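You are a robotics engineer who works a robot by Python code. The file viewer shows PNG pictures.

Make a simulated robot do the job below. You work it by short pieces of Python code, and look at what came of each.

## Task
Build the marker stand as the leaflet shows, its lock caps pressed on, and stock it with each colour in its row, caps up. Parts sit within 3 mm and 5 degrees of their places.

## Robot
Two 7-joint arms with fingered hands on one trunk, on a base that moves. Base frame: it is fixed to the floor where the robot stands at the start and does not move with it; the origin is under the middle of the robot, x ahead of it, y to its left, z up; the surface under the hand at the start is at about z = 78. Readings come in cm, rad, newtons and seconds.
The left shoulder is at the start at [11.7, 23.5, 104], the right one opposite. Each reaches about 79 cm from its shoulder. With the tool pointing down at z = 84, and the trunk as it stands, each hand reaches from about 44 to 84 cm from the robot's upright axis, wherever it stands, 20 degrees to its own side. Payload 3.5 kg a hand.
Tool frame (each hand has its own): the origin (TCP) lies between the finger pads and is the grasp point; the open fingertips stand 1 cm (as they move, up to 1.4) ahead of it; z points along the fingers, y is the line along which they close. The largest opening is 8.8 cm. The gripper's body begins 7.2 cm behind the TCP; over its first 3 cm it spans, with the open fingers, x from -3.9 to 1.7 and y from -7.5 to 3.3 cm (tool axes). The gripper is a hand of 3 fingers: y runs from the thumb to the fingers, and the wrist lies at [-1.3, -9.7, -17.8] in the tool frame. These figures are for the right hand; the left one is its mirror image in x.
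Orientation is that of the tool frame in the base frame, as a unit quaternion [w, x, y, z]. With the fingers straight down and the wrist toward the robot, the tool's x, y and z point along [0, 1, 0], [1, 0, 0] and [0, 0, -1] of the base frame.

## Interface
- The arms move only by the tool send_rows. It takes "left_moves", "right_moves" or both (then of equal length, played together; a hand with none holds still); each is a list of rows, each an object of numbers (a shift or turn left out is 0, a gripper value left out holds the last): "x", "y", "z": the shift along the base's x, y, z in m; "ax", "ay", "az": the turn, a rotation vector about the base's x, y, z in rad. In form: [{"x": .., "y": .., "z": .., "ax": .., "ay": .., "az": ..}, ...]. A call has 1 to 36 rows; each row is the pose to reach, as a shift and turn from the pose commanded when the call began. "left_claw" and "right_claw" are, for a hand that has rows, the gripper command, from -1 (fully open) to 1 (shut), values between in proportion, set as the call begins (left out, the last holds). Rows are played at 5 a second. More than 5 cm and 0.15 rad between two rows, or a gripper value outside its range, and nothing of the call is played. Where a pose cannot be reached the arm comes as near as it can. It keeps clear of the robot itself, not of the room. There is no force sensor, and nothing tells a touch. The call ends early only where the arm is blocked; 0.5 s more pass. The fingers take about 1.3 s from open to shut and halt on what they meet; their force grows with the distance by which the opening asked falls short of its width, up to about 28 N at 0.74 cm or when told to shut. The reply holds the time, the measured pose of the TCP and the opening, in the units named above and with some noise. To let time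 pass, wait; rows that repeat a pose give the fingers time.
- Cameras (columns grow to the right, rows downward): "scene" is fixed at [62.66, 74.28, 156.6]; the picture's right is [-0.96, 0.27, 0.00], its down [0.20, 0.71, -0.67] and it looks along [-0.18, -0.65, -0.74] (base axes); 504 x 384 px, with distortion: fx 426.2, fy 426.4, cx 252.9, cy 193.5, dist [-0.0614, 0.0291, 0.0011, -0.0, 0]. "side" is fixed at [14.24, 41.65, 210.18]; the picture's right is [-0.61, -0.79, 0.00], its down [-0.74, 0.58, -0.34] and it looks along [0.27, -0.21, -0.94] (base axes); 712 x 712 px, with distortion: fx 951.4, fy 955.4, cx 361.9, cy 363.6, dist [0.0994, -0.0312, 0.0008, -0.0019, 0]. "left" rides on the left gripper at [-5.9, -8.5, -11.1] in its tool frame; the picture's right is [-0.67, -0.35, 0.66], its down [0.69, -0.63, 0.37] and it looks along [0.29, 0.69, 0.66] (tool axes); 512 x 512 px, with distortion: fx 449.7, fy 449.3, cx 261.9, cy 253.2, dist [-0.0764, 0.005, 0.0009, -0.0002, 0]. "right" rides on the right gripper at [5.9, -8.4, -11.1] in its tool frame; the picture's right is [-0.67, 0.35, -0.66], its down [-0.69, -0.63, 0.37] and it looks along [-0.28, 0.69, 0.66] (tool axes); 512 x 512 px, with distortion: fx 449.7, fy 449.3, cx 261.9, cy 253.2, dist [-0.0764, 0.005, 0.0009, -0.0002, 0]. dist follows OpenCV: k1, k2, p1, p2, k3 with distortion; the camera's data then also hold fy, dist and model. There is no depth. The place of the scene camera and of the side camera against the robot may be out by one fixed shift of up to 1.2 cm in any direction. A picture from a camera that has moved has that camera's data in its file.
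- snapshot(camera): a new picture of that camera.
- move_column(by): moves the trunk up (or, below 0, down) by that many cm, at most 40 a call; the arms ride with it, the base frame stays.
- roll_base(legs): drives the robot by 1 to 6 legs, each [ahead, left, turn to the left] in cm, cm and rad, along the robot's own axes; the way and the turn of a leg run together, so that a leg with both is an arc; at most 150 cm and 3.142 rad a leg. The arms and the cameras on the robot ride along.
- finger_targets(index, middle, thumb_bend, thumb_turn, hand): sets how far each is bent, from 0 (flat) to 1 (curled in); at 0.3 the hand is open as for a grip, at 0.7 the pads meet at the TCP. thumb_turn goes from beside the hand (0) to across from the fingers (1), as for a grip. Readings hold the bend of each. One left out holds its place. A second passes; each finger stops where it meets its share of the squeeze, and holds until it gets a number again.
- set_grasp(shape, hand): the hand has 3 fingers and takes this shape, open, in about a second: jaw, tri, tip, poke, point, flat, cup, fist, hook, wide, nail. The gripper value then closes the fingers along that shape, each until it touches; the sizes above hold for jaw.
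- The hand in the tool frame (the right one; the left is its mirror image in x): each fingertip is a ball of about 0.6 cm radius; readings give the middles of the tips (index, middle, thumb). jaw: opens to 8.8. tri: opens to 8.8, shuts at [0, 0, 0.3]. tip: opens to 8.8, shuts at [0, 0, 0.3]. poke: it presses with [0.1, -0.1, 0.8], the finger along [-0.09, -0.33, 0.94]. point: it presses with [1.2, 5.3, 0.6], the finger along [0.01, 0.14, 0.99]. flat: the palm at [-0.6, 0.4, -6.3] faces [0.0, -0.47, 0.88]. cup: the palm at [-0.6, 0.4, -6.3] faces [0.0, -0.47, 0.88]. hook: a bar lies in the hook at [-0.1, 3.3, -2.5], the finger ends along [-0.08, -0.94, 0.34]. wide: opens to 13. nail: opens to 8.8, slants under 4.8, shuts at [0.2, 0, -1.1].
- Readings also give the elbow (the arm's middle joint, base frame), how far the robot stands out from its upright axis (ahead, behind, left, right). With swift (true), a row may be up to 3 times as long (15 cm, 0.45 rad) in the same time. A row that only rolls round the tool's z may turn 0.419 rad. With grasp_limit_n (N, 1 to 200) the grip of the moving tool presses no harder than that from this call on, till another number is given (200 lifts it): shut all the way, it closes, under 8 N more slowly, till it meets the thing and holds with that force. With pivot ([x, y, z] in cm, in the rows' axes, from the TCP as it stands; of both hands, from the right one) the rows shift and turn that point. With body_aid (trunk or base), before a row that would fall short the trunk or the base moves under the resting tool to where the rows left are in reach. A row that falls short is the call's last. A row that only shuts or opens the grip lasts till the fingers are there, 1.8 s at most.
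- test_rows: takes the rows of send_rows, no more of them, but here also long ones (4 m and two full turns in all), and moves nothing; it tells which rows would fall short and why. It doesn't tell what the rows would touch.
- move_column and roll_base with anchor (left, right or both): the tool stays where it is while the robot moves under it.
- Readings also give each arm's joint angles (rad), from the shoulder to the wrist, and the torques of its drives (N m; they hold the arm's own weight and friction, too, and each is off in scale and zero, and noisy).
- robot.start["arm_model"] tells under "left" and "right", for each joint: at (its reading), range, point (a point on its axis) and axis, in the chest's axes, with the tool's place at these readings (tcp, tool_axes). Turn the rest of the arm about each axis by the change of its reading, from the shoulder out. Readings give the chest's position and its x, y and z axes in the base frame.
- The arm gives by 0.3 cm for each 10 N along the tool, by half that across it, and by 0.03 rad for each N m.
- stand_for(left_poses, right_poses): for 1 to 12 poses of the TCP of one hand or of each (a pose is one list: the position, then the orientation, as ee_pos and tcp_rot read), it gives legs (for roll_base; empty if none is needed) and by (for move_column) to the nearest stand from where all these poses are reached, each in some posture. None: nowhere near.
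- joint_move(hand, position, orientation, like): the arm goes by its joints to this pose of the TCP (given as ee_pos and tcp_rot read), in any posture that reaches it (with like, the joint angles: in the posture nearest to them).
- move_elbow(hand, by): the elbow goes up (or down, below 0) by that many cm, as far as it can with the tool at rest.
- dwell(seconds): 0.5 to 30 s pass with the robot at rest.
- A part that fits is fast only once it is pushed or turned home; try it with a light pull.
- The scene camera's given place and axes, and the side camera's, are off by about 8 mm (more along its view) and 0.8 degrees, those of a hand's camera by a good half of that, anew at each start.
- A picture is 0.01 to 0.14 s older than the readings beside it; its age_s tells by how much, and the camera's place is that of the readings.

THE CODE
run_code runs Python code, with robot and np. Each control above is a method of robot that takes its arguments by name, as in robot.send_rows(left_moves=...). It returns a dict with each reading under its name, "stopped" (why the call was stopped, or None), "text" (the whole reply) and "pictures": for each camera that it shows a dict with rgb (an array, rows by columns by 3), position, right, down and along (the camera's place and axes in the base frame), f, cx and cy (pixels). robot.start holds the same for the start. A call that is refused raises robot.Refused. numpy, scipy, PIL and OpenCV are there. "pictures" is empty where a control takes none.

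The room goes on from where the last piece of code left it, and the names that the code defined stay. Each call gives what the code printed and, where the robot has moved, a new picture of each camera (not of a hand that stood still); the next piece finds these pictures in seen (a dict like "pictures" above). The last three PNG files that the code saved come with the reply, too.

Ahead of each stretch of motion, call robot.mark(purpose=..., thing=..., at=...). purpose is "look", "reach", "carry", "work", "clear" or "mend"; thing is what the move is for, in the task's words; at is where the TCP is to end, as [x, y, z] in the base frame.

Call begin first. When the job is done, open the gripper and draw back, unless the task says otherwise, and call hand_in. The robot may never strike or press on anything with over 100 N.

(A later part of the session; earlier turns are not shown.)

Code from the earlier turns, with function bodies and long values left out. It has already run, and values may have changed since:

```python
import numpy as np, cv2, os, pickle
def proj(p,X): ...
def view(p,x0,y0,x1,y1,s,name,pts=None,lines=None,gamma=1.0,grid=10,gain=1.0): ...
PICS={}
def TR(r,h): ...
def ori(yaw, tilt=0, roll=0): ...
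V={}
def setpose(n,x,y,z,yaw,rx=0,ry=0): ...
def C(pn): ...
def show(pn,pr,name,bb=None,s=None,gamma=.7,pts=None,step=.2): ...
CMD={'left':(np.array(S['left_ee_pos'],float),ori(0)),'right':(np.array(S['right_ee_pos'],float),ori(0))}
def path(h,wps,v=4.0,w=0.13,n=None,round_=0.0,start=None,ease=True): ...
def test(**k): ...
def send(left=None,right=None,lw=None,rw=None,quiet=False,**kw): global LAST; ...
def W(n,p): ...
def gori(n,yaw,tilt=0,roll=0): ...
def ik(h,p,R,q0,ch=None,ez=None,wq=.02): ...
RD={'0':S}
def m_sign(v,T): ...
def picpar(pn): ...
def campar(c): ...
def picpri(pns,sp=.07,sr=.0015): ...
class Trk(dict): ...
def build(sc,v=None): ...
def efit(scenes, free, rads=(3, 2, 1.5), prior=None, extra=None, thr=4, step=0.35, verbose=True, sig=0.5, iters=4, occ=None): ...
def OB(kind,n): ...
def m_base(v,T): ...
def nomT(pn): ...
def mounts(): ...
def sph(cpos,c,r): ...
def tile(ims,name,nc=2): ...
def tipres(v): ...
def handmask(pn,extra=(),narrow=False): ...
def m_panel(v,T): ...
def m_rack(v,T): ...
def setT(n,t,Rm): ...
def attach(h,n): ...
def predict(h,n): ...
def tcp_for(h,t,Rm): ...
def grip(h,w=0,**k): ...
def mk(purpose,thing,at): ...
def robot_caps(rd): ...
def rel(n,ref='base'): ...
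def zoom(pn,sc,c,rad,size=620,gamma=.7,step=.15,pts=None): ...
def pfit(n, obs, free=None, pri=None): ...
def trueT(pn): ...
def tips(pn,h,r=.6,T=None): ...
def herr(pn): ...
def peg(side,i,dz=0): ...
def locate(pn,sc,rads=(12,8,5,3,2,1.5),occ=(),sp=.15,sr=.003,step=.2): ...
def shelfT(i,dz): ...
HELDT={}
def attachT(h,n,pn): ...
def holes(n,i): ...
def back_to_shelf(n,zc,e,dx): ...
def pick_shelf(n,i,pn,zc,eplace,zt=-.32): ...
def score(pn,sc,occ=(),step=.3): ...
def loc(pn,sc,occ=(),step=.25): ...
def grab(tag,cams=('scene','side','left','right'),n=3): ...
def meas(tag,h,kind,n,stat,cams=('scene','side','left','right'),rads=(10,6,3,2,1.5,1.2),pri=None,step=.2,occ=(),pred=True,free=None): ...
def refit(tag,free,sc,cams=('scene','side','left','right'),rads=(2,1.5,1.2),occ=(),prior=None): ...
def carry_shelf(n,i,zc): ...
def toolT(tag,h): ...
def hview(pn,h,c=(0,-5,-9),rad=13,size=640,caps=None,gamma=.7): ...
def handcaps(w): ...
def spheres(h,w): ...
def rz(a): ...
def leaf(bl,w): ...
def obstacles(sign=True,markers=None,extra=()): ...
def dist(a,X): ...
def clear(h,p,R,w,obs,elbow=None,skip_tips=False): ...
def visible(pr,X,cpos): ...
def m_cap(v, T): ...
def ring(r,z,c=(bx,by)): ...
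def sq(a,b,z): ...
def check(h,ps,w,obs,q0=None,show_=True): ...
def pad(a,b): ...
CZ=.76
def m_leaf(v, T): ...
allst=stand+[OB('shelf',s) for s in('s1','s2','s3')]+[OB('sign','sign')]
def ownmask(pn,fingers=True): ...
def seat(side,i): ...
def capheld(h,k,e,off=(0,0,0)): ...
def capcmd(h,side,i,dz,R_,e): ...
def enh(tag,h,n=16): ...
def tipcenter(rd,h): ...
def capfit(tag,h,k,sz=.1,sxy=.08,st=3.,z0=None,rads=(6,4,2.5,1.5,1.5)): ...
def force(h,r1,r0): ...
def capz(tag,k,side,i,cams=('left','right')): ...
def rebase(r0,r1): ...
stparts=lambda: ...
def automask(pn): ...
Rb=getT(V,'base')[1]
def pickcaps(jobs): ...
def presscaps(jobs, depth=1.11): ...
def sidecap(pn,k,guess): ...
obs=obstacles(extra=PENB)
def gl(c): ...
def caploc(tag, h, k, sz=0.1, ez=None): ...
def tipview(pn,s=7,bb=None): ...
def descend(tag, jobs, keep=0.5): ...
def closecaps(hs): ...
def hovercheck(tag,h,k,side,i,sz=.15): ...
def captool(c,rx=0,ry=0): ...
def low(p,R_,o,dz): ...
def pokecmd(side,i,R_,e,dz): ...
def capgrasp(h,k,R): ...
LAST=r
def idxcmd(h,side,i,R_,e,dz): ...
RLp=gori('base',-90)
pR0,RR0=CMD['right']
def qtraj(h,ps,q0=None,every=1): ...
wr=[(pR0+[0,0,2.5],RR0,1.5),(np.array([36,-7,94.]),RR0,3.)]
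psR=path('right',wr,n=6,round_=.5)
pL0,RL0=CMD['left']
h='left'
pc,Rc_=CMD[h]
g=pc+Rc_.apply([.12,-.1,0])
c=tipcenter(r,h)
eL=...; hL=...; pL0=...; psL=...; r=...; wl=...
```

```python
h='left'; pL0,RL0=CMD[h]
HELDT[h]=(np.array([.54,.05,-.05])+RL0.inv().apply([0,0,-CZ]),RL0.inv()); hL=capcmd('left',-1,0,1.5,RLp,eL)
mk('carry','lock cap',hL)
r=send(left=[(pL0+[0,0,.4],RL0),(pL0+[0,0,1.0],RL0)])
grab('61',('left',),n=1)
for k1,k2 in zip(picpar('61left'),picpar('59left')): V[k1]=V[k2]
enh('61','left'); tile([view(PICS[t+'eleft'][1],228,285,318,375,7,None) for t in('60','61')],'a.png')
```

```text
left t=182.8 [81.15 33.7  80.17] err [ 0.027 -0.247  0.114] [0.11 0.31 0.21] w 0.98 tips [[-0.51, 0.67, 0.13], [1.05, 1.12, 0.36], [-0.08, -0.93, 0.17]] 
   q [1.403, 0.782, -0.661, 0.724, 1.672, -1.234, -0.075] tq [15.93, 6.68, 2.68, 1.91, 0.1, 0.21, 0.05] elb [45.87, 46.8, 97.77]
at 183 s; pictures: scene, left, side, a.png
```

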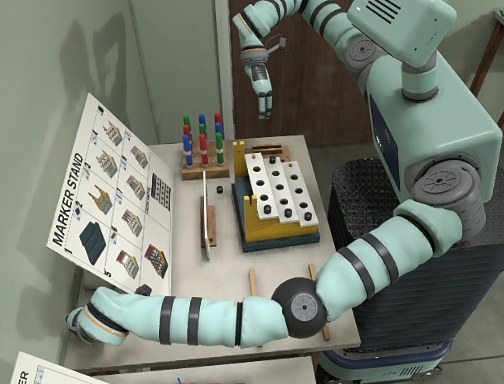

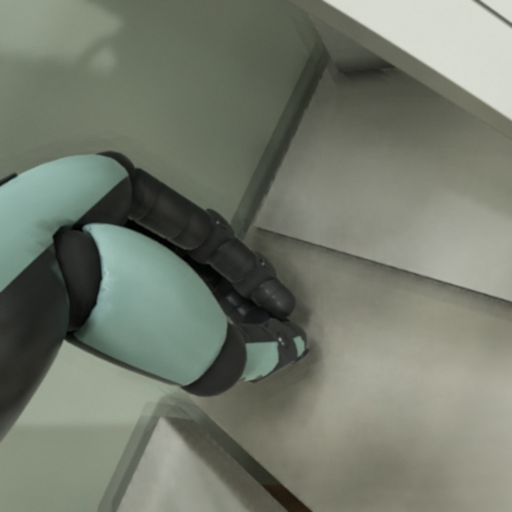

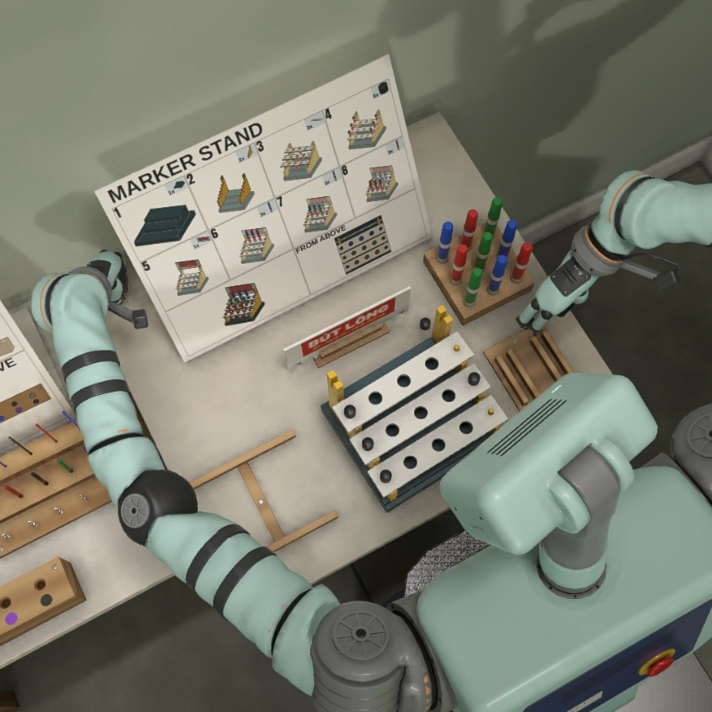

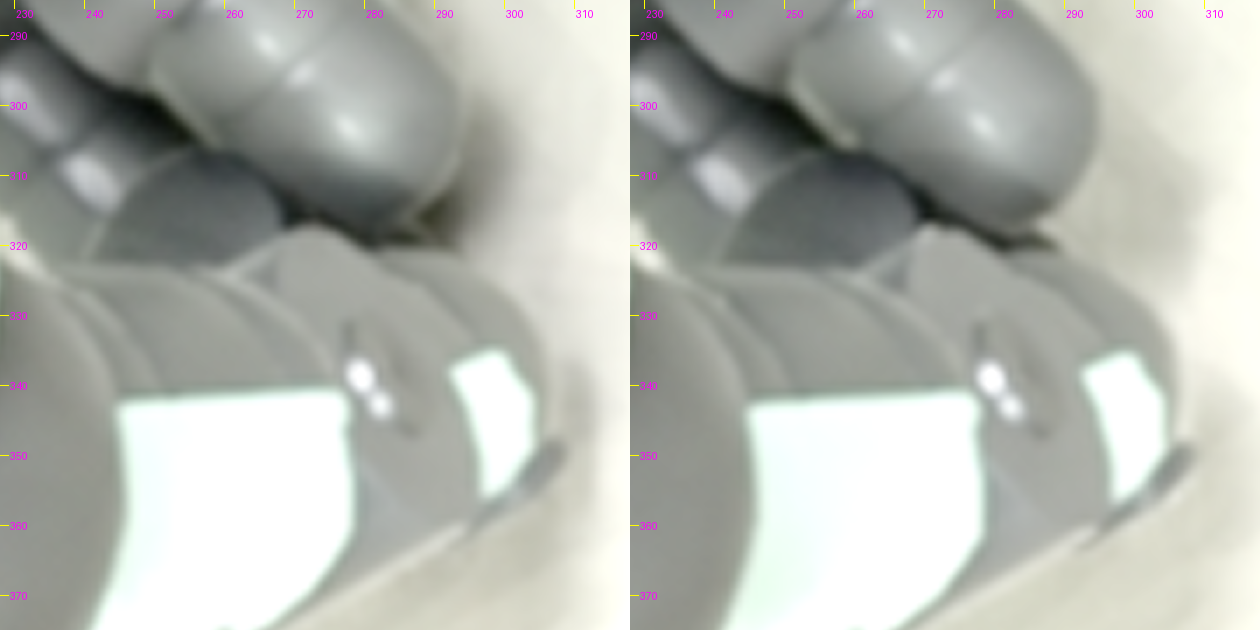

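```python
HELDT[h]=(np.array([.47,.11,.03])+RL0.inv().apply([0,0,-CZ]),RL0.inv()); hL=capcmd('left',-1,0,1.5,RLp,eL)
wl=[(pL0+[-1.5,.6,3.6],RL0,2.5),(np.array([72,37.3,85.5]),ori(-34)),(np.array([61,35,92.]),ori(-50)),(np.array([48,23,98.5]),ori(-80)),(np.array([38,10,95.]),RLp),(hL+[.3,.5,2.2],RLp,3.),(hL,RLp,1.2)]
psL=path('left',wl,n=22,round_=.8); check('left',psL,.8,obs)
r=send(left=psL); grab('62')
loc('62left',allst); eL=herr('62left'); enh('62','left'); loc('62right',allst); enh('62','right',8)
k='cap1'; t,Rt=trueT('62left'); captool([.47,.11,.03]); print(Rb.T@(W(k,[0,0,0])-seat(-1,0)))
def capviews(tag,k,cams=('left','right')):
    ims=[]
    for h in cams:
        pe=tag+'e'+h; u=proj(C(pe),W(k,[0,0,.4])).astype(int); bb=[u[0]-40,u[1]-40,u[0]+40,u[1]+40]
        ims+=[view(PICS[pe][1],*bb,8,None),show(pe,build([OB('cap',k)]+allst),None,bb=bb,s=8,gamma=1,step=.06)]
    return ims
tile(capviews('62',k),'a.png')
```

```text
left rows 22 min clearance (1.14, 's1', 6, 21) ik err 0.00 margin 0.22 q [ 1.535  0.576 -1.027  2.285  1.649 -1.502  0.914] elbow [47.12  39.188 98.072]
left t=188.1 [32.27  4.8  88.04] err [ 0.208 -0.256  0.265] [0.01 0.23 0.18] w 0.83 tips [[-0.4, 0.31, 0.21], [0.87, 1.1, 0.27], [0.02, -0.92, 0.17]] 
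   q [1.566, 0.576, -1.026, 2.281, 1.667, -1.496, 0.927] tq [11.06, 2.35, 4.79, -0.17, -0.08, 0.22, 0.03] elb [47.48, 39.11, 98.52]
62left true [32.378  4.595 87.95 ] true-cmd [ 0.315 -0.461  0.175] [0.15  0.123 0.153]
[0.094 0.02  1.474]
at 188 s; pictures: scene, left, side, a.png
```

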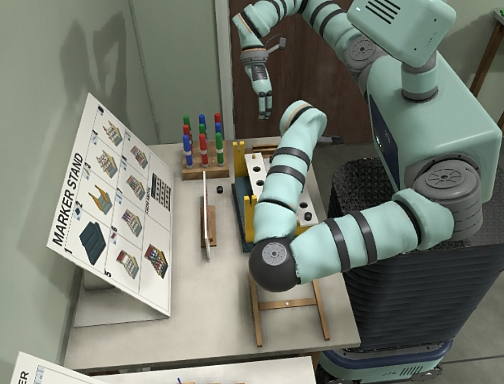

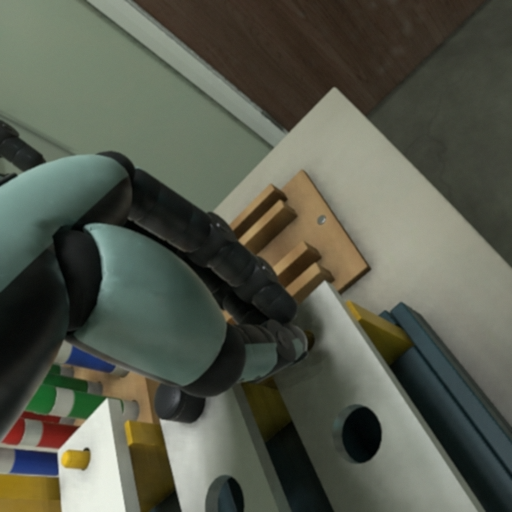

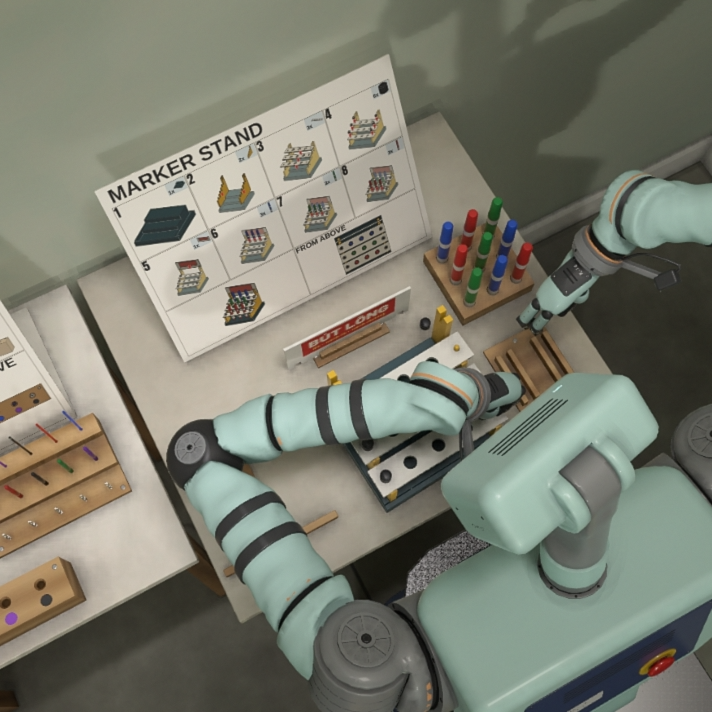

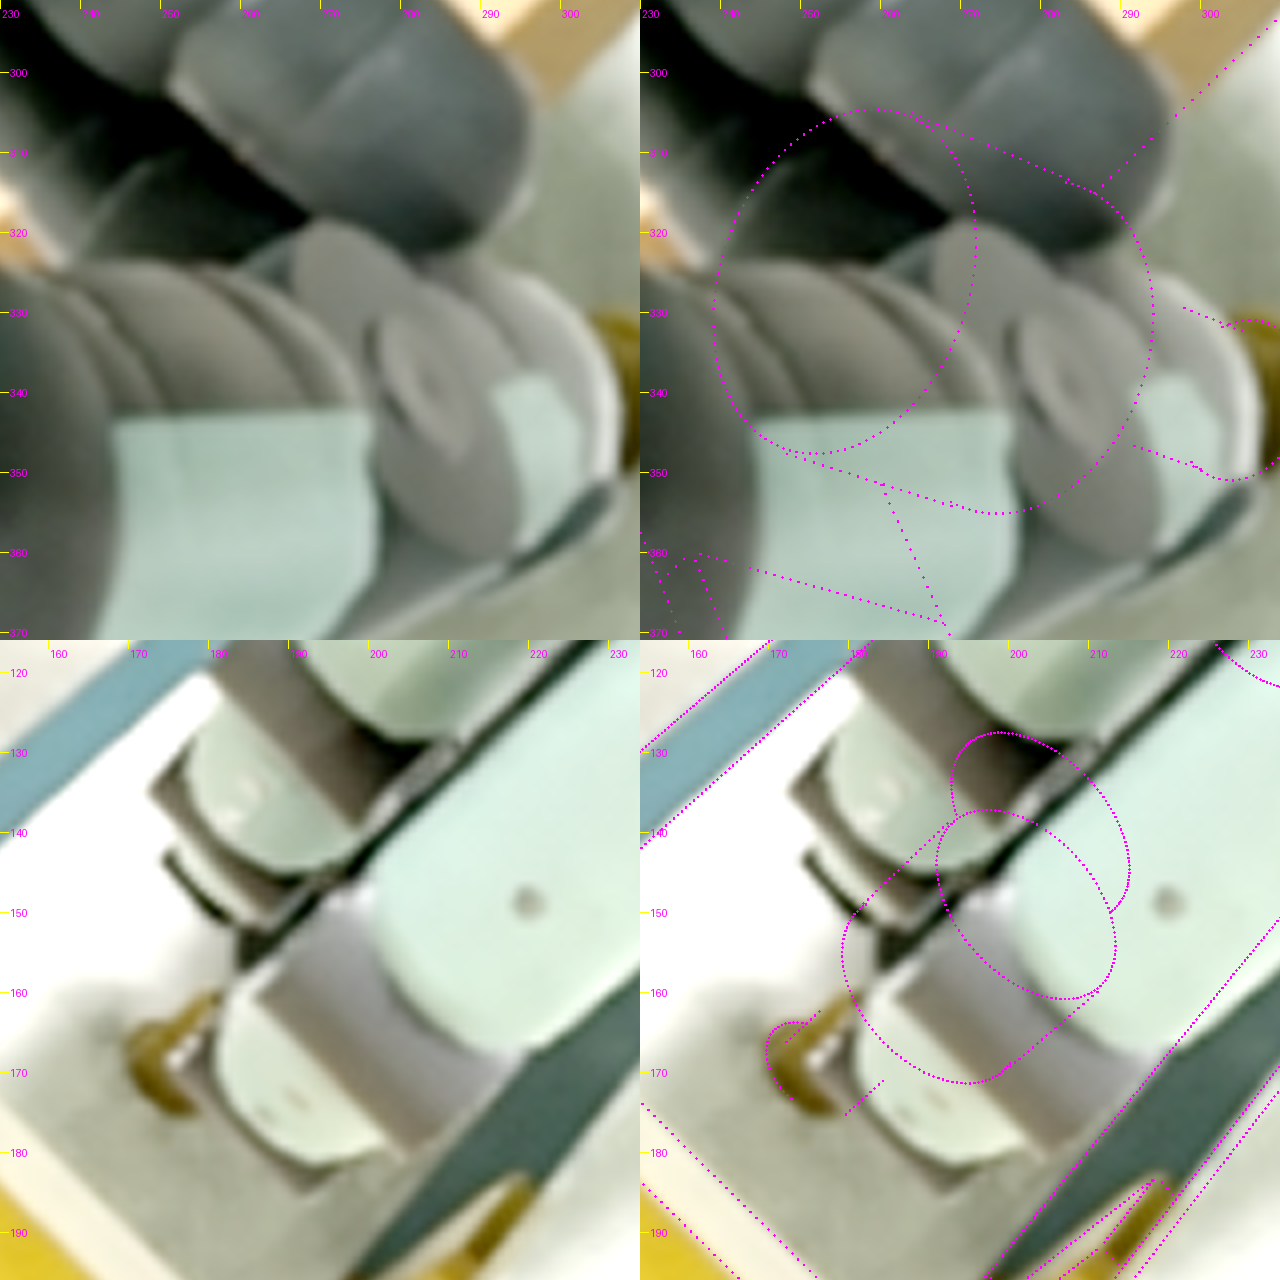

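```python
captool([.59,-.02,-.1]); attachT('left',k,'62left'); oL=W(k,[0,0,0])-seat(-1,0); print(oL)
pL0,RL0=CMD['left']
r=send(left=low(pL0,RL0,oL,.6)); F=force('left',r,RD['62']); print(F)
if abs(F[2])<2.5 and r['left_grip_width']>.6:
    r=send(left=[(CMD['left'][0]-[0,0,.35],RL0)]); print(force('left',r,RD['62']))
grab('63',('left','right'),n=2); loc('63left',allst); eL=herr('63left'); enh('63','left',8)
for k1,k2 in zip(picpar('63right'),picpar('62right')): V[k1]=V[k2]
enh('63','right',8); setpose(k,*(seat(-1,0)+[0,0,.25]),0); tile(capviews('63',k),'a.png')
```

```text
[0.229 0.126 1.604]
left t=189.2 [32.    4.7  86.92] err [ 0.167 -0.23   0.149] [0.01 0.11 0.18] w 0.83 tips [[-0.4, 0.31, 0.21], [0.87, 1.1, 0.27], [0.02, -0.92, 0.17]] 
   q [1.543, 0.567, -1.047, 2.288, 1.628, -1.491, 0.93] tq [10.78, 1.99, 4.35, -0.25, -0.1, 0.19, 0.01] elb [47.14, 38.87, 97.85]
[0.1 0.9 1.6]
left t=189.6 [31.99  4.71 86.58] err [ 0.157 -0.22   0.159] [0.01 0.23 0.18] w 0.83 tips [[-0.4, 0.31, 0.21], [0.87, 1.1, 0.27], [0.02, -0.92, 0.17]] 
   q [1.534, 0.564, -1.054, 2.285, 1.616, -1.489, 0.927] tq [11.54, 1.61, 4.46, 0.07, -0.15, 0.21, 0.04] elb [47.18, 38.9, 97.3]
[0.2 0.8 0.7]
63left true [32.104  4.514 86.56 ] true-cmd [ 0.271 -0.416  0.139] [0.227 0.063 0.133]
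at 190 s; pictures: scene, left, side, a.png
```

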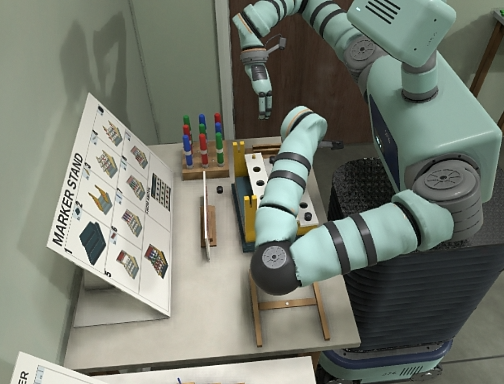

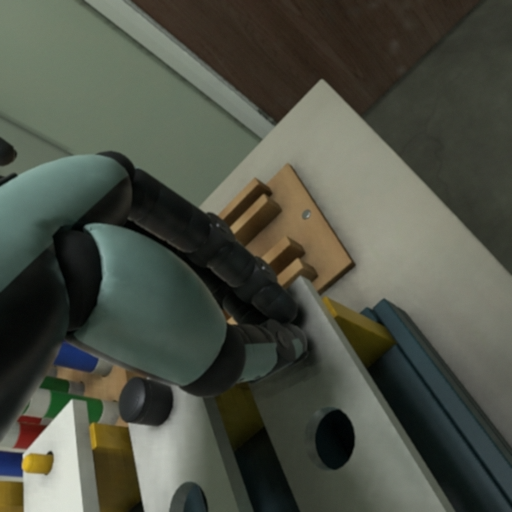

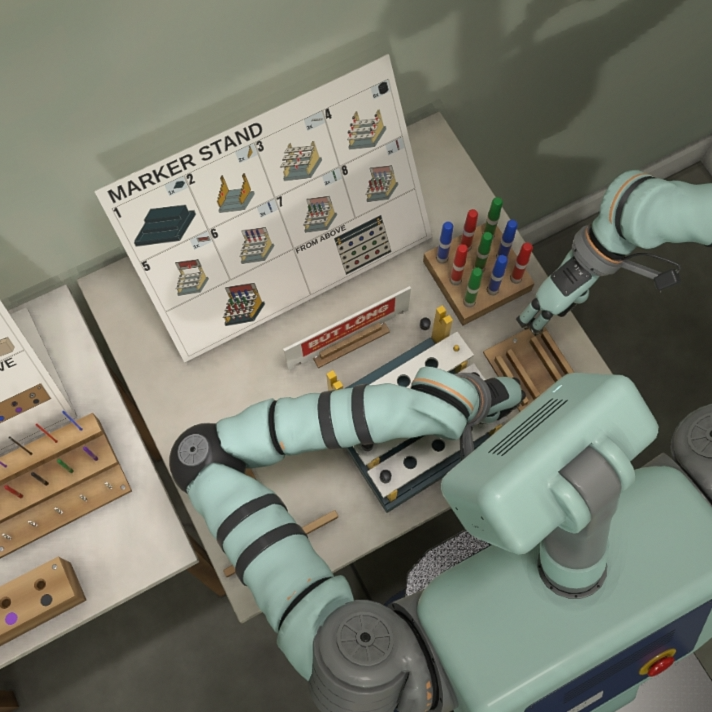

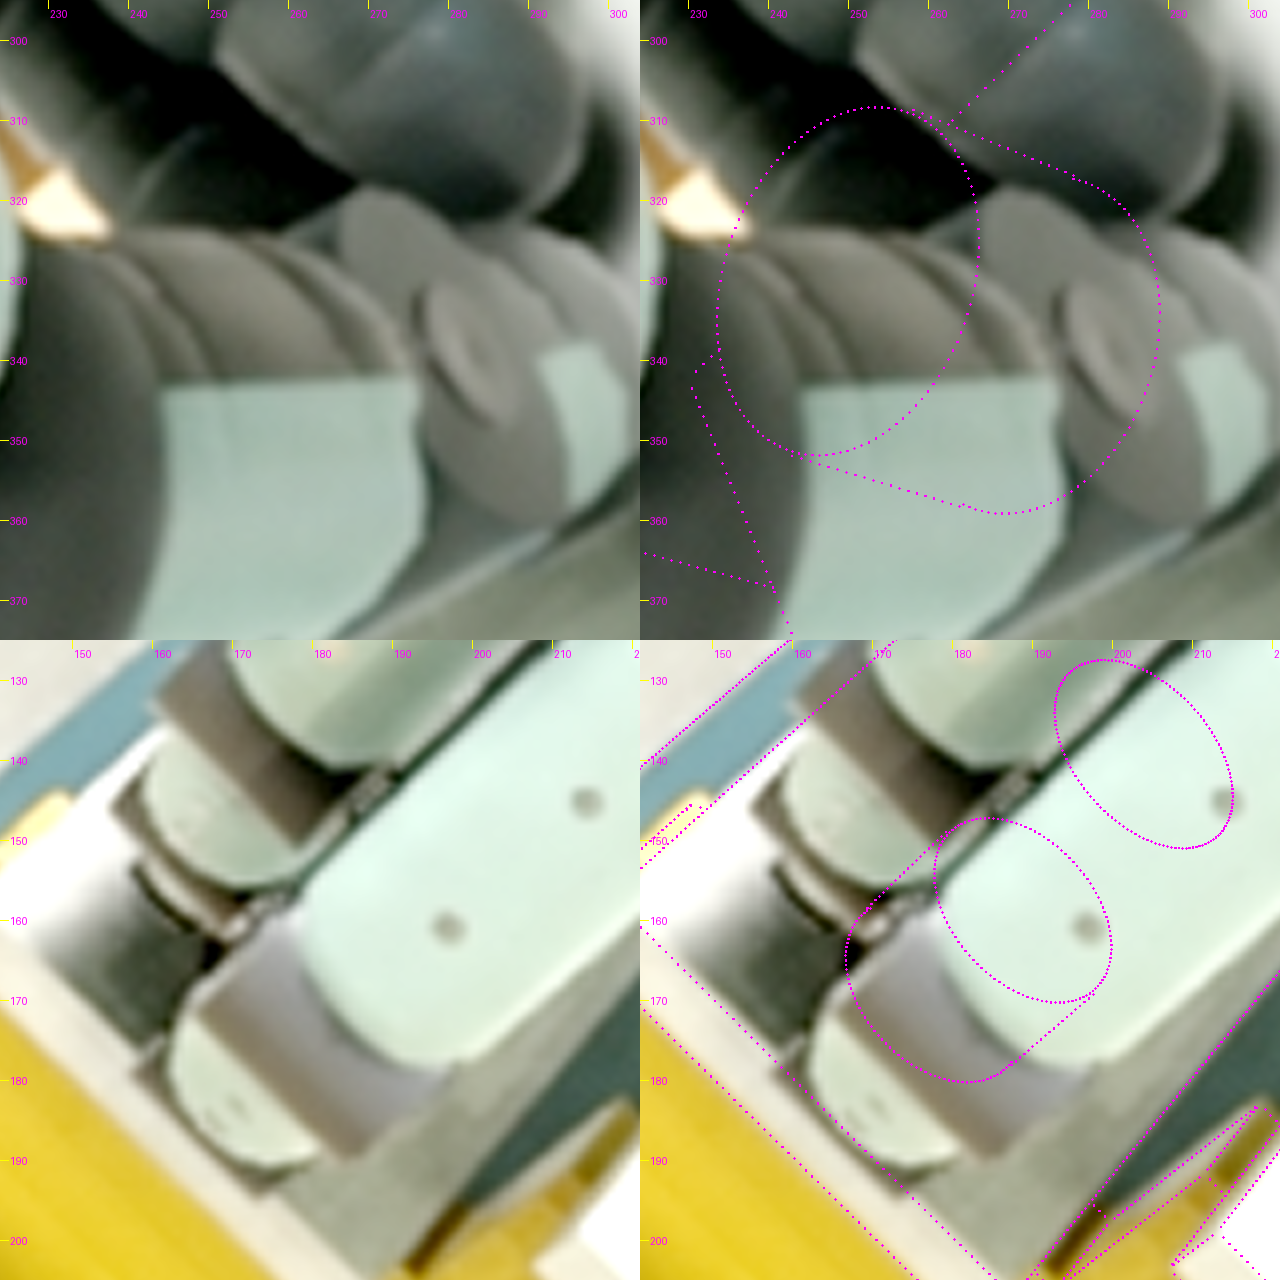

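```python
def pressidx(h,side,i,e,release=True,R_=None):
    p0,Rq=CMD[h]; R_=R_ or Rq; top=idxcmd(h,side,i,R_,e,.35); print('clearance',clear(h,top+e-[0,0,.5],R_,2.7,obs,skip_tips=False))
    mk('work','lock cap',top-[0,0,1.4])
    if release: ps=[(p0,Rq)]*2+path(h,[(np.r_[p0[:2],top[2]+.15],Rq,1.),(top+[0,0,.15],R_,1.),(top,R_,.5)],n=5,round_=.15); r0=send(**{h:ps,h[0]+'w':2.7},grasp_limit_n=200)
    else: r0=LAST
    q=path(h,[(top-[0,0,1.4],R_,.4)],n=4); r=send(**{h:q+[q[-1]]}); print('force',force(h,r,r0)); return r0,r
print(clear('left',idxcmd('left',-1,0,RLp,0,-.2),RLp,2.7,obs),clear('left',idxcmd('left',1,2,RLp,0,-.2),RLp,2.7,obs),clear('left',idxcmd('left',-1,2,RLp,0,-.2),RLp,2.7,obs))
for y in(-110,-100,-90,-80,-70,-60):
    print(y,[clear('left',idxcmd('left',s_,i_,gori('base',y),0,0),gori('base',y),2.7,[o for o in obs if o[0] in('p1','p2','sign') or (o[0]=='s2' and i_==0)]) for s_,i_ in((-1,0),(1,2),(-1,2))])
```

```text
(0.31, 'p2', 3) (0.17, 'p1', 3) (0.17, 'p2', 3)
-110 [(-0.0, 's2', 6), (0.35, 'p1', 3), (0.34, 'p2', 3)]
-100 [(0.42, 'p2', 3), (0.28, 'p1', 3), (0.28, 'p2', 3)]
-90 [(0.4, 'p2', 3), (0.17, 'p1', 3), (0.17, 'p2', 3)]
-80 [(0.42, 'p2', 3), (-0.02, 'p1', 3), (-0.03, 'p2', 3)]
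-70 [(0.42, 's2', 3), (-0.3, 'p1', 4), (-0.31, 'p2', 4)]
-60 [(0.44, 's2', 3), (-0.62, 'p1', 4), (-0.63, 'p2', 4)]
at 190 s; pictures: none, as the robot has not moved
```

```python
def idxcmd(h,side,i,R_,e,dz): return seat(side,i)+[0,0,1.25+dz]-R_.apply([-.9 if h=='right' else .93,1.97,.92])-e
r0,r=pressidx('left',-1,0,np.array([.27,-.42,.14]))
grab('64',('left','right'),n=2)
for k1,k2 in zip(picpar('64right'),picpar('62right')): V[k1]=V[k2]
setpose('cap1',*seat(-1,0),0)
tile([view(C('64left'),200,230,360,390,4,None,gamma=.5,grid=50),zoom('64right',[OB('cap','cap1')],W('cap1',[0,0,.6]),3,gamma=.5)],'a.png')
```

```text
clearance (1.07, 's1', 6)
left t=192.4 [31.78  6.71 88.25] err [ 0.022 -0.195  0.185] [-0.11  0.12  0.18] w 2.76 tips [[-0.42, 1.88, 0.36], [0.99, 1.97, 0.39], [0.02, -1.95, 0.19]] 
   q [1.552, 0.63, -1.011, 2.351, 1.681, -1.499, 0.946] tq [10.86, 2.08, 4.48, -0.35, -0.06, 0.19, 0.1] elb [47.24, 40.91, 98.88]
left t=193.8 [32.02  6.62 87.54] err [ 0.262 -0.285  0.875] [-0.81 -0.19  0.18] w 2.89 tips [[-0.42, 1.88, 0.36], [0.97, 1.69, 0.11], [0.02, -1.95, 0.19]] 
   q [1.522, 0.628, -1.018, 2.351, 1.641, -1.487, 0.929] tq [5.63, 3.33, -3.39, -0.08, 1.5, -1.15, -0.03] elb [47.04, 40.66, 98.07]
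force [ 1.7 -4.9 21. ]
at 194 s; pictures: scene, left, side, a.png
```

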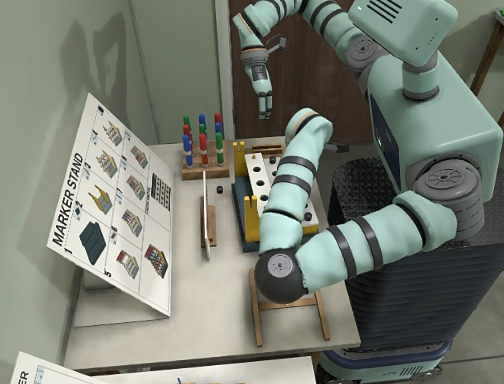

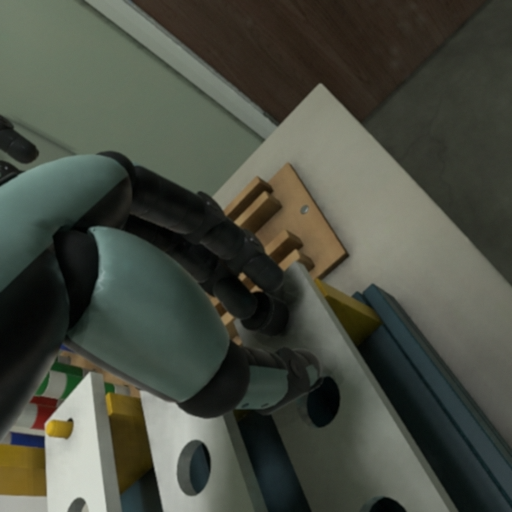

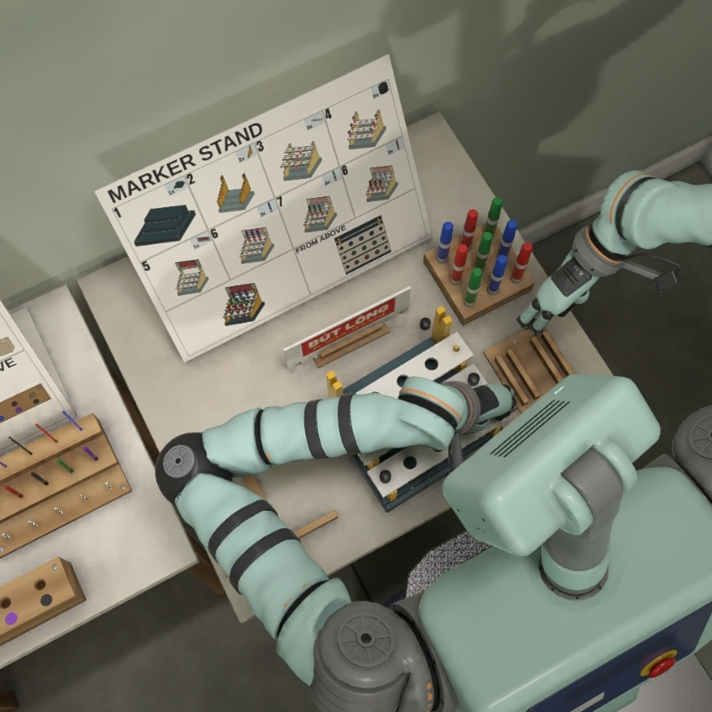

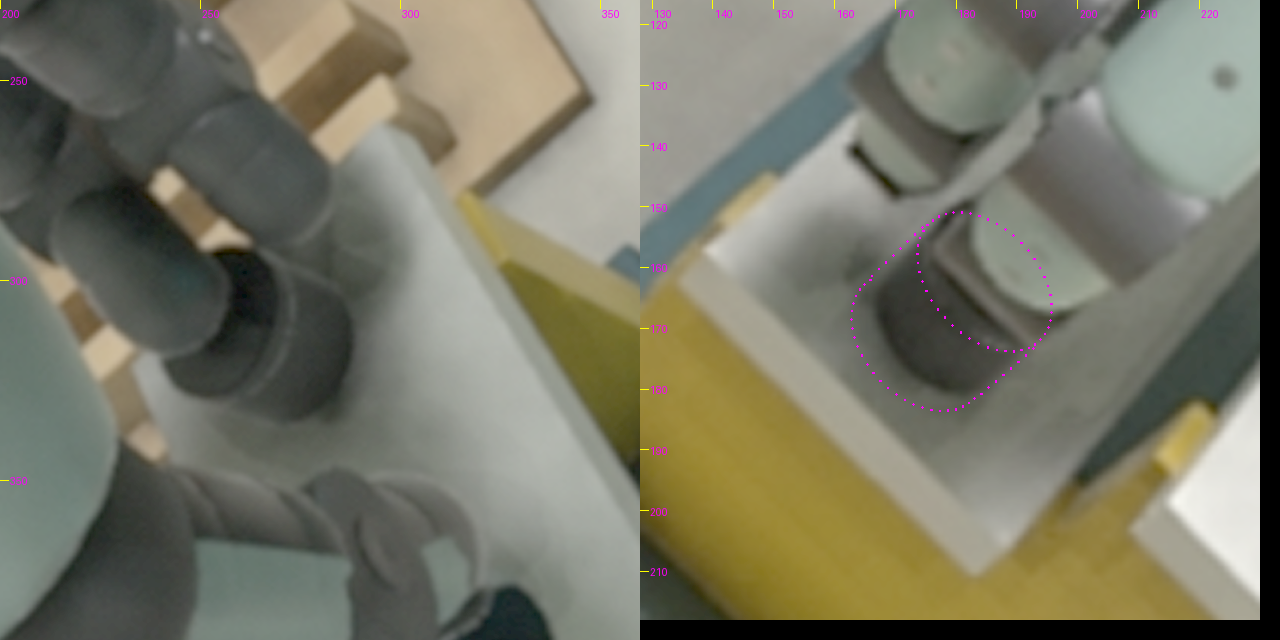

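```python
loc('64right',allst); loc('64left',allst); herr('64left'); enh('64','right',8); enh('64','left',8)
setpose('cap1',*seat(-1,0),0); ims=capviews('64','cap1')
setpose('cap6',*seat(-1,1),0); ims+=capviews('64','cap6',('right',))
tile(ims,'a.png')
```

```text
64left true [32.048  6.223 87.557] true-cmd [ 0.29  -0.682  0.892] [-0.618 -0.335  0.257]
at 194 s; pictures: a.png
```

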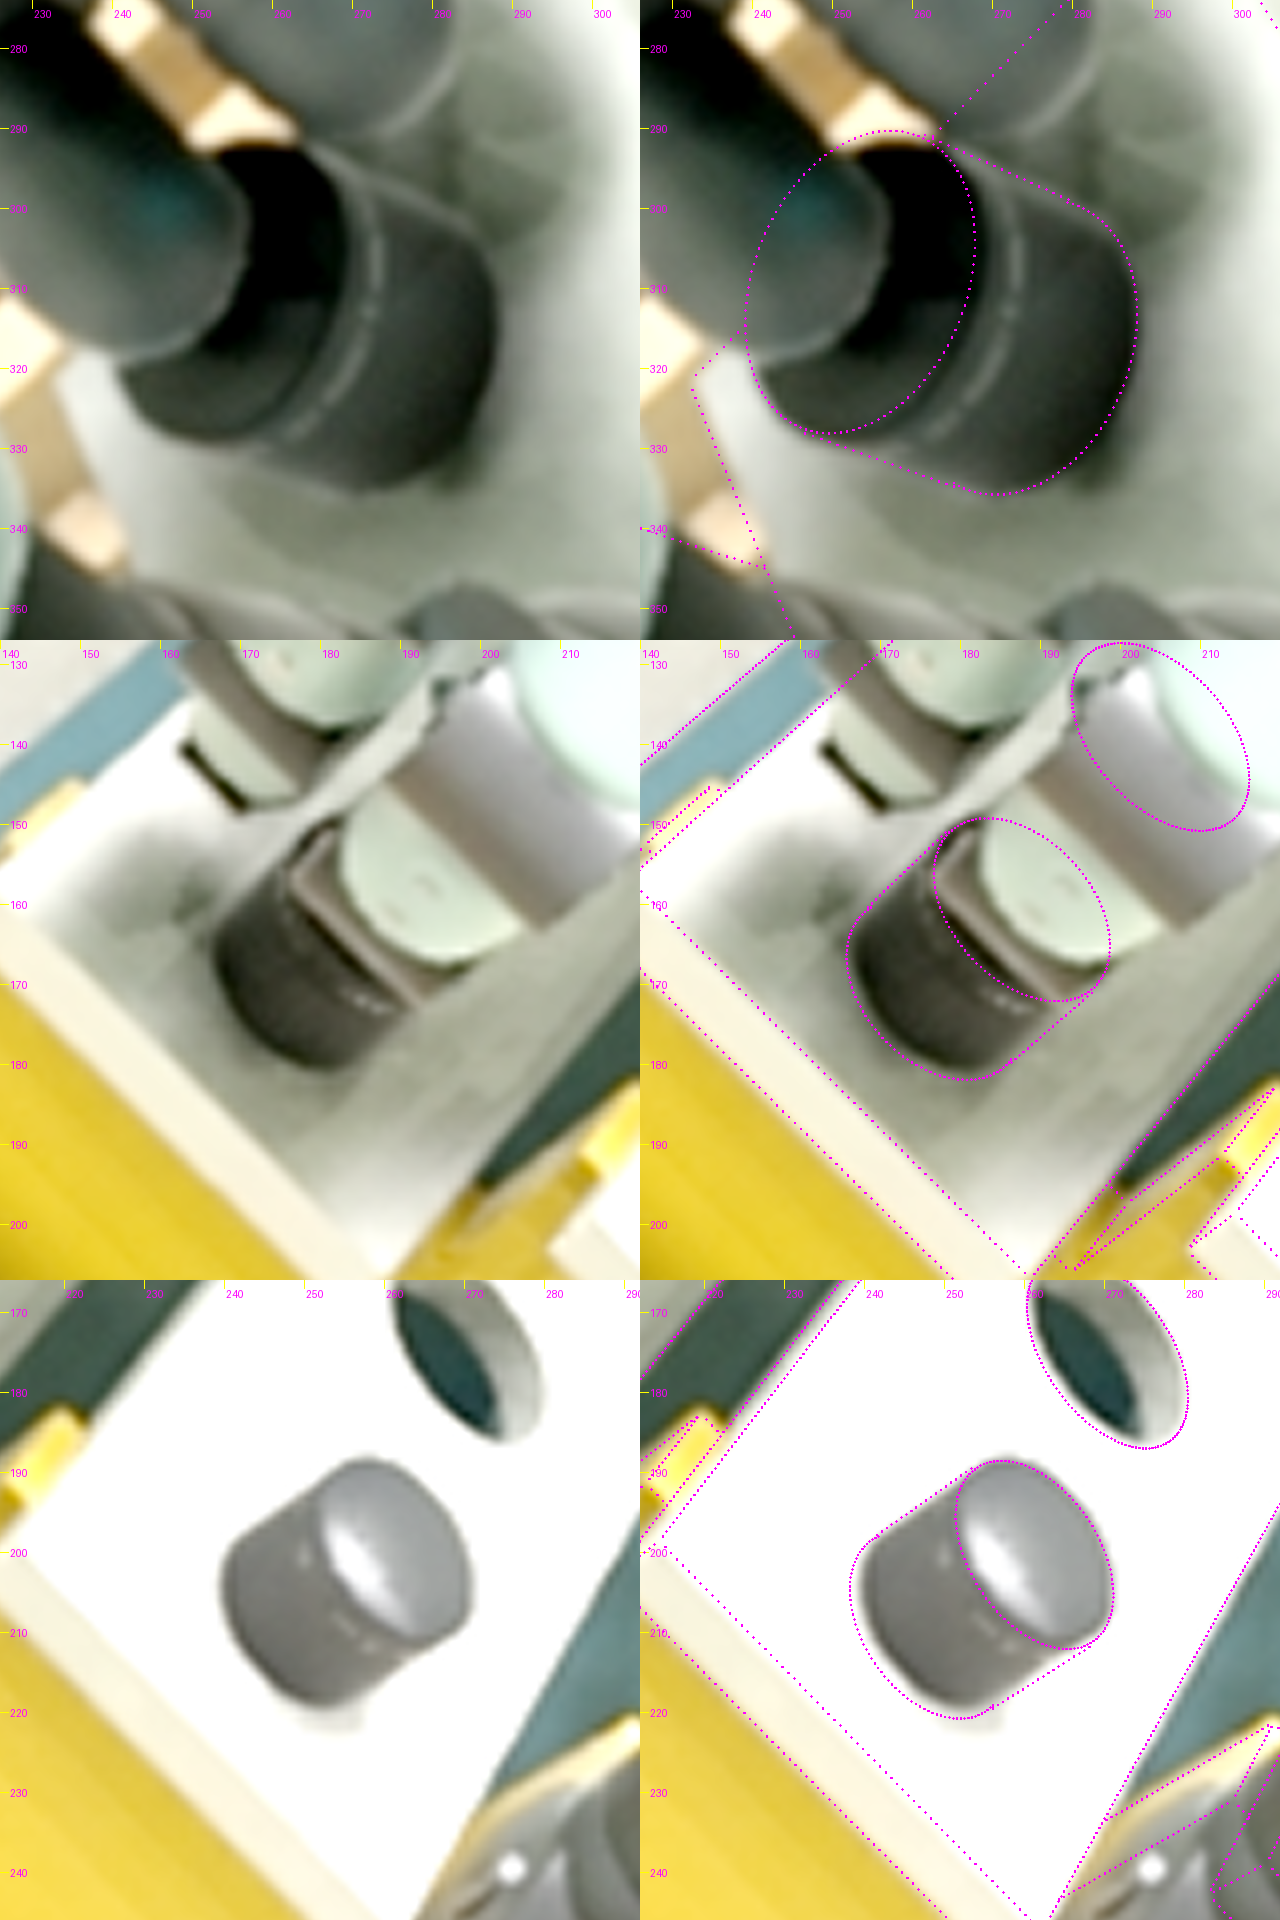

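```python
r=send(left=[(CMD['left'][0]-[0,0,.25],RLp)]*2); print(force('left',r,r0))
q=np.array(LAST['left_joint angles']); res=[]
obs5=obs+[('rack',a) for a in OB('rack','rack')(V) if a[0]=='box'] if 'rack.x' in V else obs
print([k for k in V if k.startswith('rack')], W('cap5',[0,0,0]))
for y in range(-135,-94,5):
    for tl in(-16,-8,0,8):
        for rl in(-5,0,5,10,15):
            R_=ori(y,tl,rl); g=capgrasp('left','cap5',R_); c=min(clear('left',g+[0,0,dz],R_,2.5,obs5) for dz in(0,2,4)); res.append((c,y,tl,rl))
res.sort(reverse=True)
for c,y,tl,rl in res[:12]:
    R_=ori(y,tl,rl); g=capgrasp('left','cap5',R_); x,e,pts=ik('left',g,R_,q,wq=.05,ez=101); print(c,y,tl,rl,R_.apply([0,0,1]).round(2),'%.2f'%e,x.round(2),pts[3].round(1),clear('left',g,R_,2.5,obs5,elbow=pts[3]))
tile([zoom('59side',[OB('cap','cap5'),OB('sign','sign')]+allst,W('cap5',[0,0,.6]),14,size=800),zoom('59scene',[OB('cap','cap5'),OB('sign','sign')]+allst,W('cap5',[0,0,.6]),14,size=800),view(C('56right'),200,380,460,512,3,None,gamma=.6,grid=50)],'a.png')
```

```text
left t=194.7 [31.82  6.55 87.67] err [ 0.062 -0.355  1.255] [-1.17 -0.4   0.18] w 2.79 tips [[-0.42, 1.88, 0.36], [0.93, 1.69, 0.2], [0.02, -1.95, 0.19]] 
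   q [1.52, 0.628, -1.016, 2.351, 1.635, -1.484, 0.925] tq [3.54, 3.8, -6.11, -0.9, 1.76, -1.75, -0.06] elb [46.88, 40.82, 98.0]
[ 1.2 -4.5 29.8]
[] [49.908  1.139 78.284]
(0.81, 'p2', 2) -120 -8 10 [ 0.08 -0.21 -0.98] 0.00 [ 1.65  0.64 -1.41  1.53  2.23 -0.83 -0.79] [ 47.3  39.8 101. ] (0.15, 'p1', 99)
(0.73, 's3', 14) -115 -8 10 [ 0.1  -0.2  -0.98] 0.00 [ 1.65  0.66 -1.41  1.58  2.1  -0.77 -0.64] [ 47.2  40.4 101. ] (-0.38, 'p1', 99)
(0.71, 'block', 4) -125 0 5 [ 0.07 -0.05 -1.  ] 0.00 [ 1.68  0.54 -1.36  1.39  2.28 -1.13 -0.7 ] [ 47.2  36.5 101. ] (0.71, 'block', 4)
(0.67, 'block', 4) -120 0 5 [ 0.08 -0.04 -1.  ] 0.00 [ 1.68  0.56 -1.36  1.44  2.19 -1.07 -0.59] [ 47.2  37.2 101. ] (0.51, 'p1', 99)
(0.65, 'sign', 10) -125 -8 10 [ 0.06 -0.21 -0.98] 0.00 [ 1.66  0.62 -1.41  1.47  2.35 -0.91 -0.92] [ 47.3  39.1 101. ] (0.65, 'sign', 10)
(0.65, 'sign', 8) -130 0 5 [ 0.07 -0.06 -1.  ] 0.00 [ 1.69  0.51 -1.36  1.34  2.35 -1.2  -0.8 ] [ 47.1  35.8 101. ] (0.66, 'sign', 8)
(0.65, 'p2', 9) -120 0 10 [ 0.15 -0.09 -0.98] 0.00 [ 1.66  0.59 -1.36  1.53  2.07 -0.98 -0.57] [ 47.3  38.3 101. ] (0.13, 'p1', 99)
(0.65, 'p2', 9) -125 0 10 [ 0.14 -0.1  -0.98] 0.00 [ 1.67  0.58 -1.36  1.48  2.16 -1.03 -0.7 ] [ 47.3  37.8 101. ] (0.32, 'p1', 99)
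(0.65, 'block', 4) -115 0 5 [ 0.08 -0.04 -1.  ] 0.00 [ 1.67  0.58 -1.36  1.49  2.1  -1.02 -0.47] [ 47.3  37.7 101. ] (0.28, 'p1', 99)
(0.59, 'p2', 2) -130 0 10 [ 0.13 -0.11 -0.98] 0.00 [ 1.68  0.56 -1.36  1.43  2.25 -1.09 -0.82] [ 47.2  37.2 101. ] (0.56, 'p1', 99)
(0.58, 's3', 14) -110 -8 5 [ 0.03 -0.16 -0.99] 0.00 [ 1.65  0.65 -1.41  1.56  2.12 -0.79 -0.54] [ 47.3  40.  101. ] (-0.14, 'p1', 99)
(0.53, 'p2', 2) -135 0 10 [ 0.12 -0.12 -0.98] 0.00 [ 1.68  0.54 -1.36  1.38  2.34 -1.16 -0.92] [ 47.2  36.5 101. ] (0.53, 'p2', 2)
Traceback (most recent call last):
  File "code121", line 12, in <module>
    tile([zoom('59side',[OB('cap','cap5'),OB('sign','sign')]+allst,W('cap5',[0,0,.6]),14,size=800),zoom('59scene',[OB('cap','cap5'),OB('sign','sign')]+allst,W('cap5',[0,0,.6]),14,size=800),view(C('56right'),200,380,460,512,3,None,gamma=.6,grid=50)],'a.png')
          ~~~~^^^^^^^^^^^^^^^^^^^^^^^^^^^^^^^^^^^^^^^^^^^^^^^^^^^^^^^^^^^^^^^^^^^^^^^^^^^^^^^^^^^^
  File "code25", line 24, in zoom
    p=C(pn); u=proj(p,c); d=(np.array(c)-p['position'])@p['along']; r=int(rad*p['f']/d)+1
  File "code9", line 117, in C
    def C(pn): return camv(V,pn)
                      ~~~~^^^^^^
  File "code9", line 112, in camv
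    c,p=PICS[pn]
        ~~~~^^^^
KeyError: '59side'
at 195 s; pictures: scene, side
```

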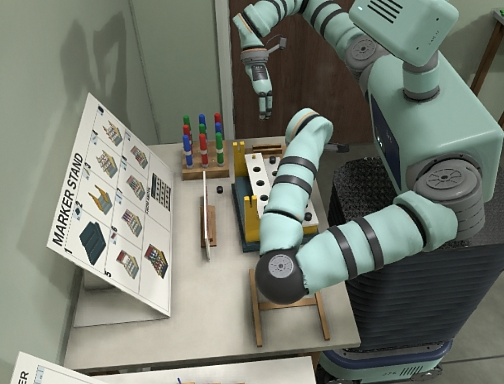

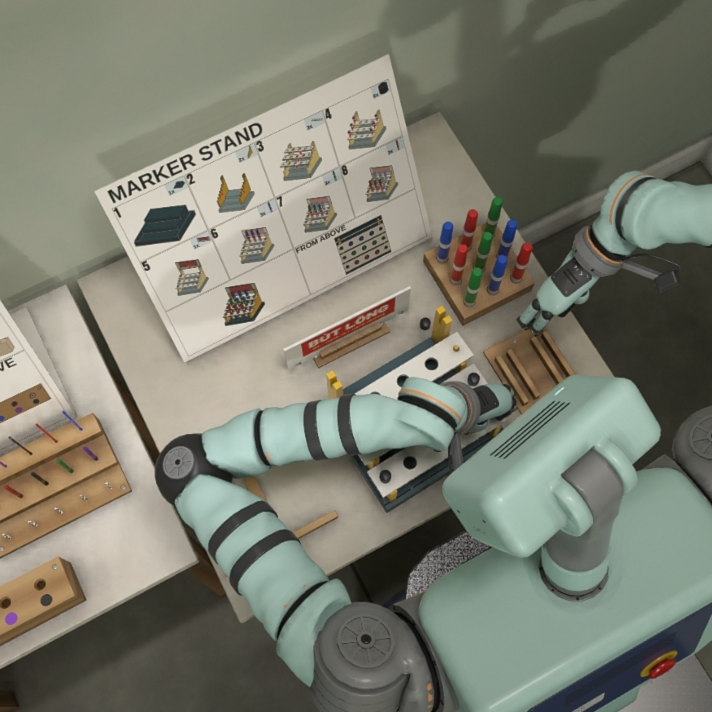

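```python
tile([zoom('51side',[OB('cap','cap5'),OB('sign','sign')]+allst,W('cap5',[0,0,.6]),14,size=800),zoom('51scene',[OB('cap','cap5'),OB('sign','sign')]+allst,W('cap5',[0,0,.6]),14,size=800),view(C('56right'),200,380,460,512,3,None,gamma=.6,grid=50)],'a.png')
for h in('left','right'):
  for nm,ob in(('sign',obs),('nosign',[o for o in obs if o[0]!='sign'])):
    res=[]
    for y in range(-180,180,10):
        for tl in(-10,0,10,20):
            for rl in(-10,0,10):
                R_=ori(y,tl,rl); g=capgrasp(h,'cap5',R_); c=clear(h,g,R_,2.5,ob)
                if c[0]>.3: res.append((c,y,tl,rl))
    res.sort(reverse=True); print(h,nm,res[:10])
```

```text
left sign [((0.65, 'p2', 9), -120, 0, 10), ((0.64, 'sign', 10), -80, 10, 0), ((0.59, 'p2', 2), -130, 0, 10), ((0.53, 'sign', 11), -120, -10, 10), ((0.49, 'sign', 8), -140, 0, 10), ((0.39, 'block', 4), -150, 20, 0), ((0.32, 'base', 4), 100, 20, 10)]
left nosign [((1.25, 'block', 4), -100, -10, -10), ((1.21, 'block', 4), -110, -10, 0), ((1.19, 'base', 1), -130, -10, 0), ((1.16, 'block', 4), -120, -10, 0), ((1.05, 'block', 4), -110, -10, -10), ((1.05, 'base', 4), 90, 20, 10), ((0.98, 'p2', 14), -70, 10, -10), ((0.98, 'base', 0), -140, -10, -10), ((0.94, 'block', 4), -120, -10, -10), ((0.93, 'block', 4), -130, -10, -10)]
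right sign [((0.98, 'p2', 10), -100, -10, 0), ((0.95, 'block', 4), -110, 0, 0), ((0.88, 'sign', 9), -110, -10, 0), ((0.74, 'p2', 10), -130, 10, 0), ((0.67, 'sign', 8), -120, 0, 0), ((0.66, 'block', 4), -120, 10, 0), ((0.59, 'p2', 10), -100, 0, 0), ((0.57, 'sign', 10), 90, 20, 0), ((0.51, 'p2', 10), -90, -10, 0), ((0.49, 'block', 2), -140, 20, -10)]
right nosign [((1.66, 'p2', 11), 70, 20, 0), ((1.58, 'block', 4), -110, -10, -10), ((1.55, 'base', 2), 80, 20, 0), ((1.51, 'm10', 11), 80, 20, 10), ((1.47, 'base', 1), 90, 20, 10), ((1.41, 'block', 4), -100, -10, -10), ((1.37, 'p2', 10), -110, -10, 0), ((1.33, 'block', 4), -90, -10, -10), ((1.31, 'p2', 13), 60, 20, 0), ((1.27, 'base', 3), -120, -10, 0)]
at 195 s; pictures: a.png
```

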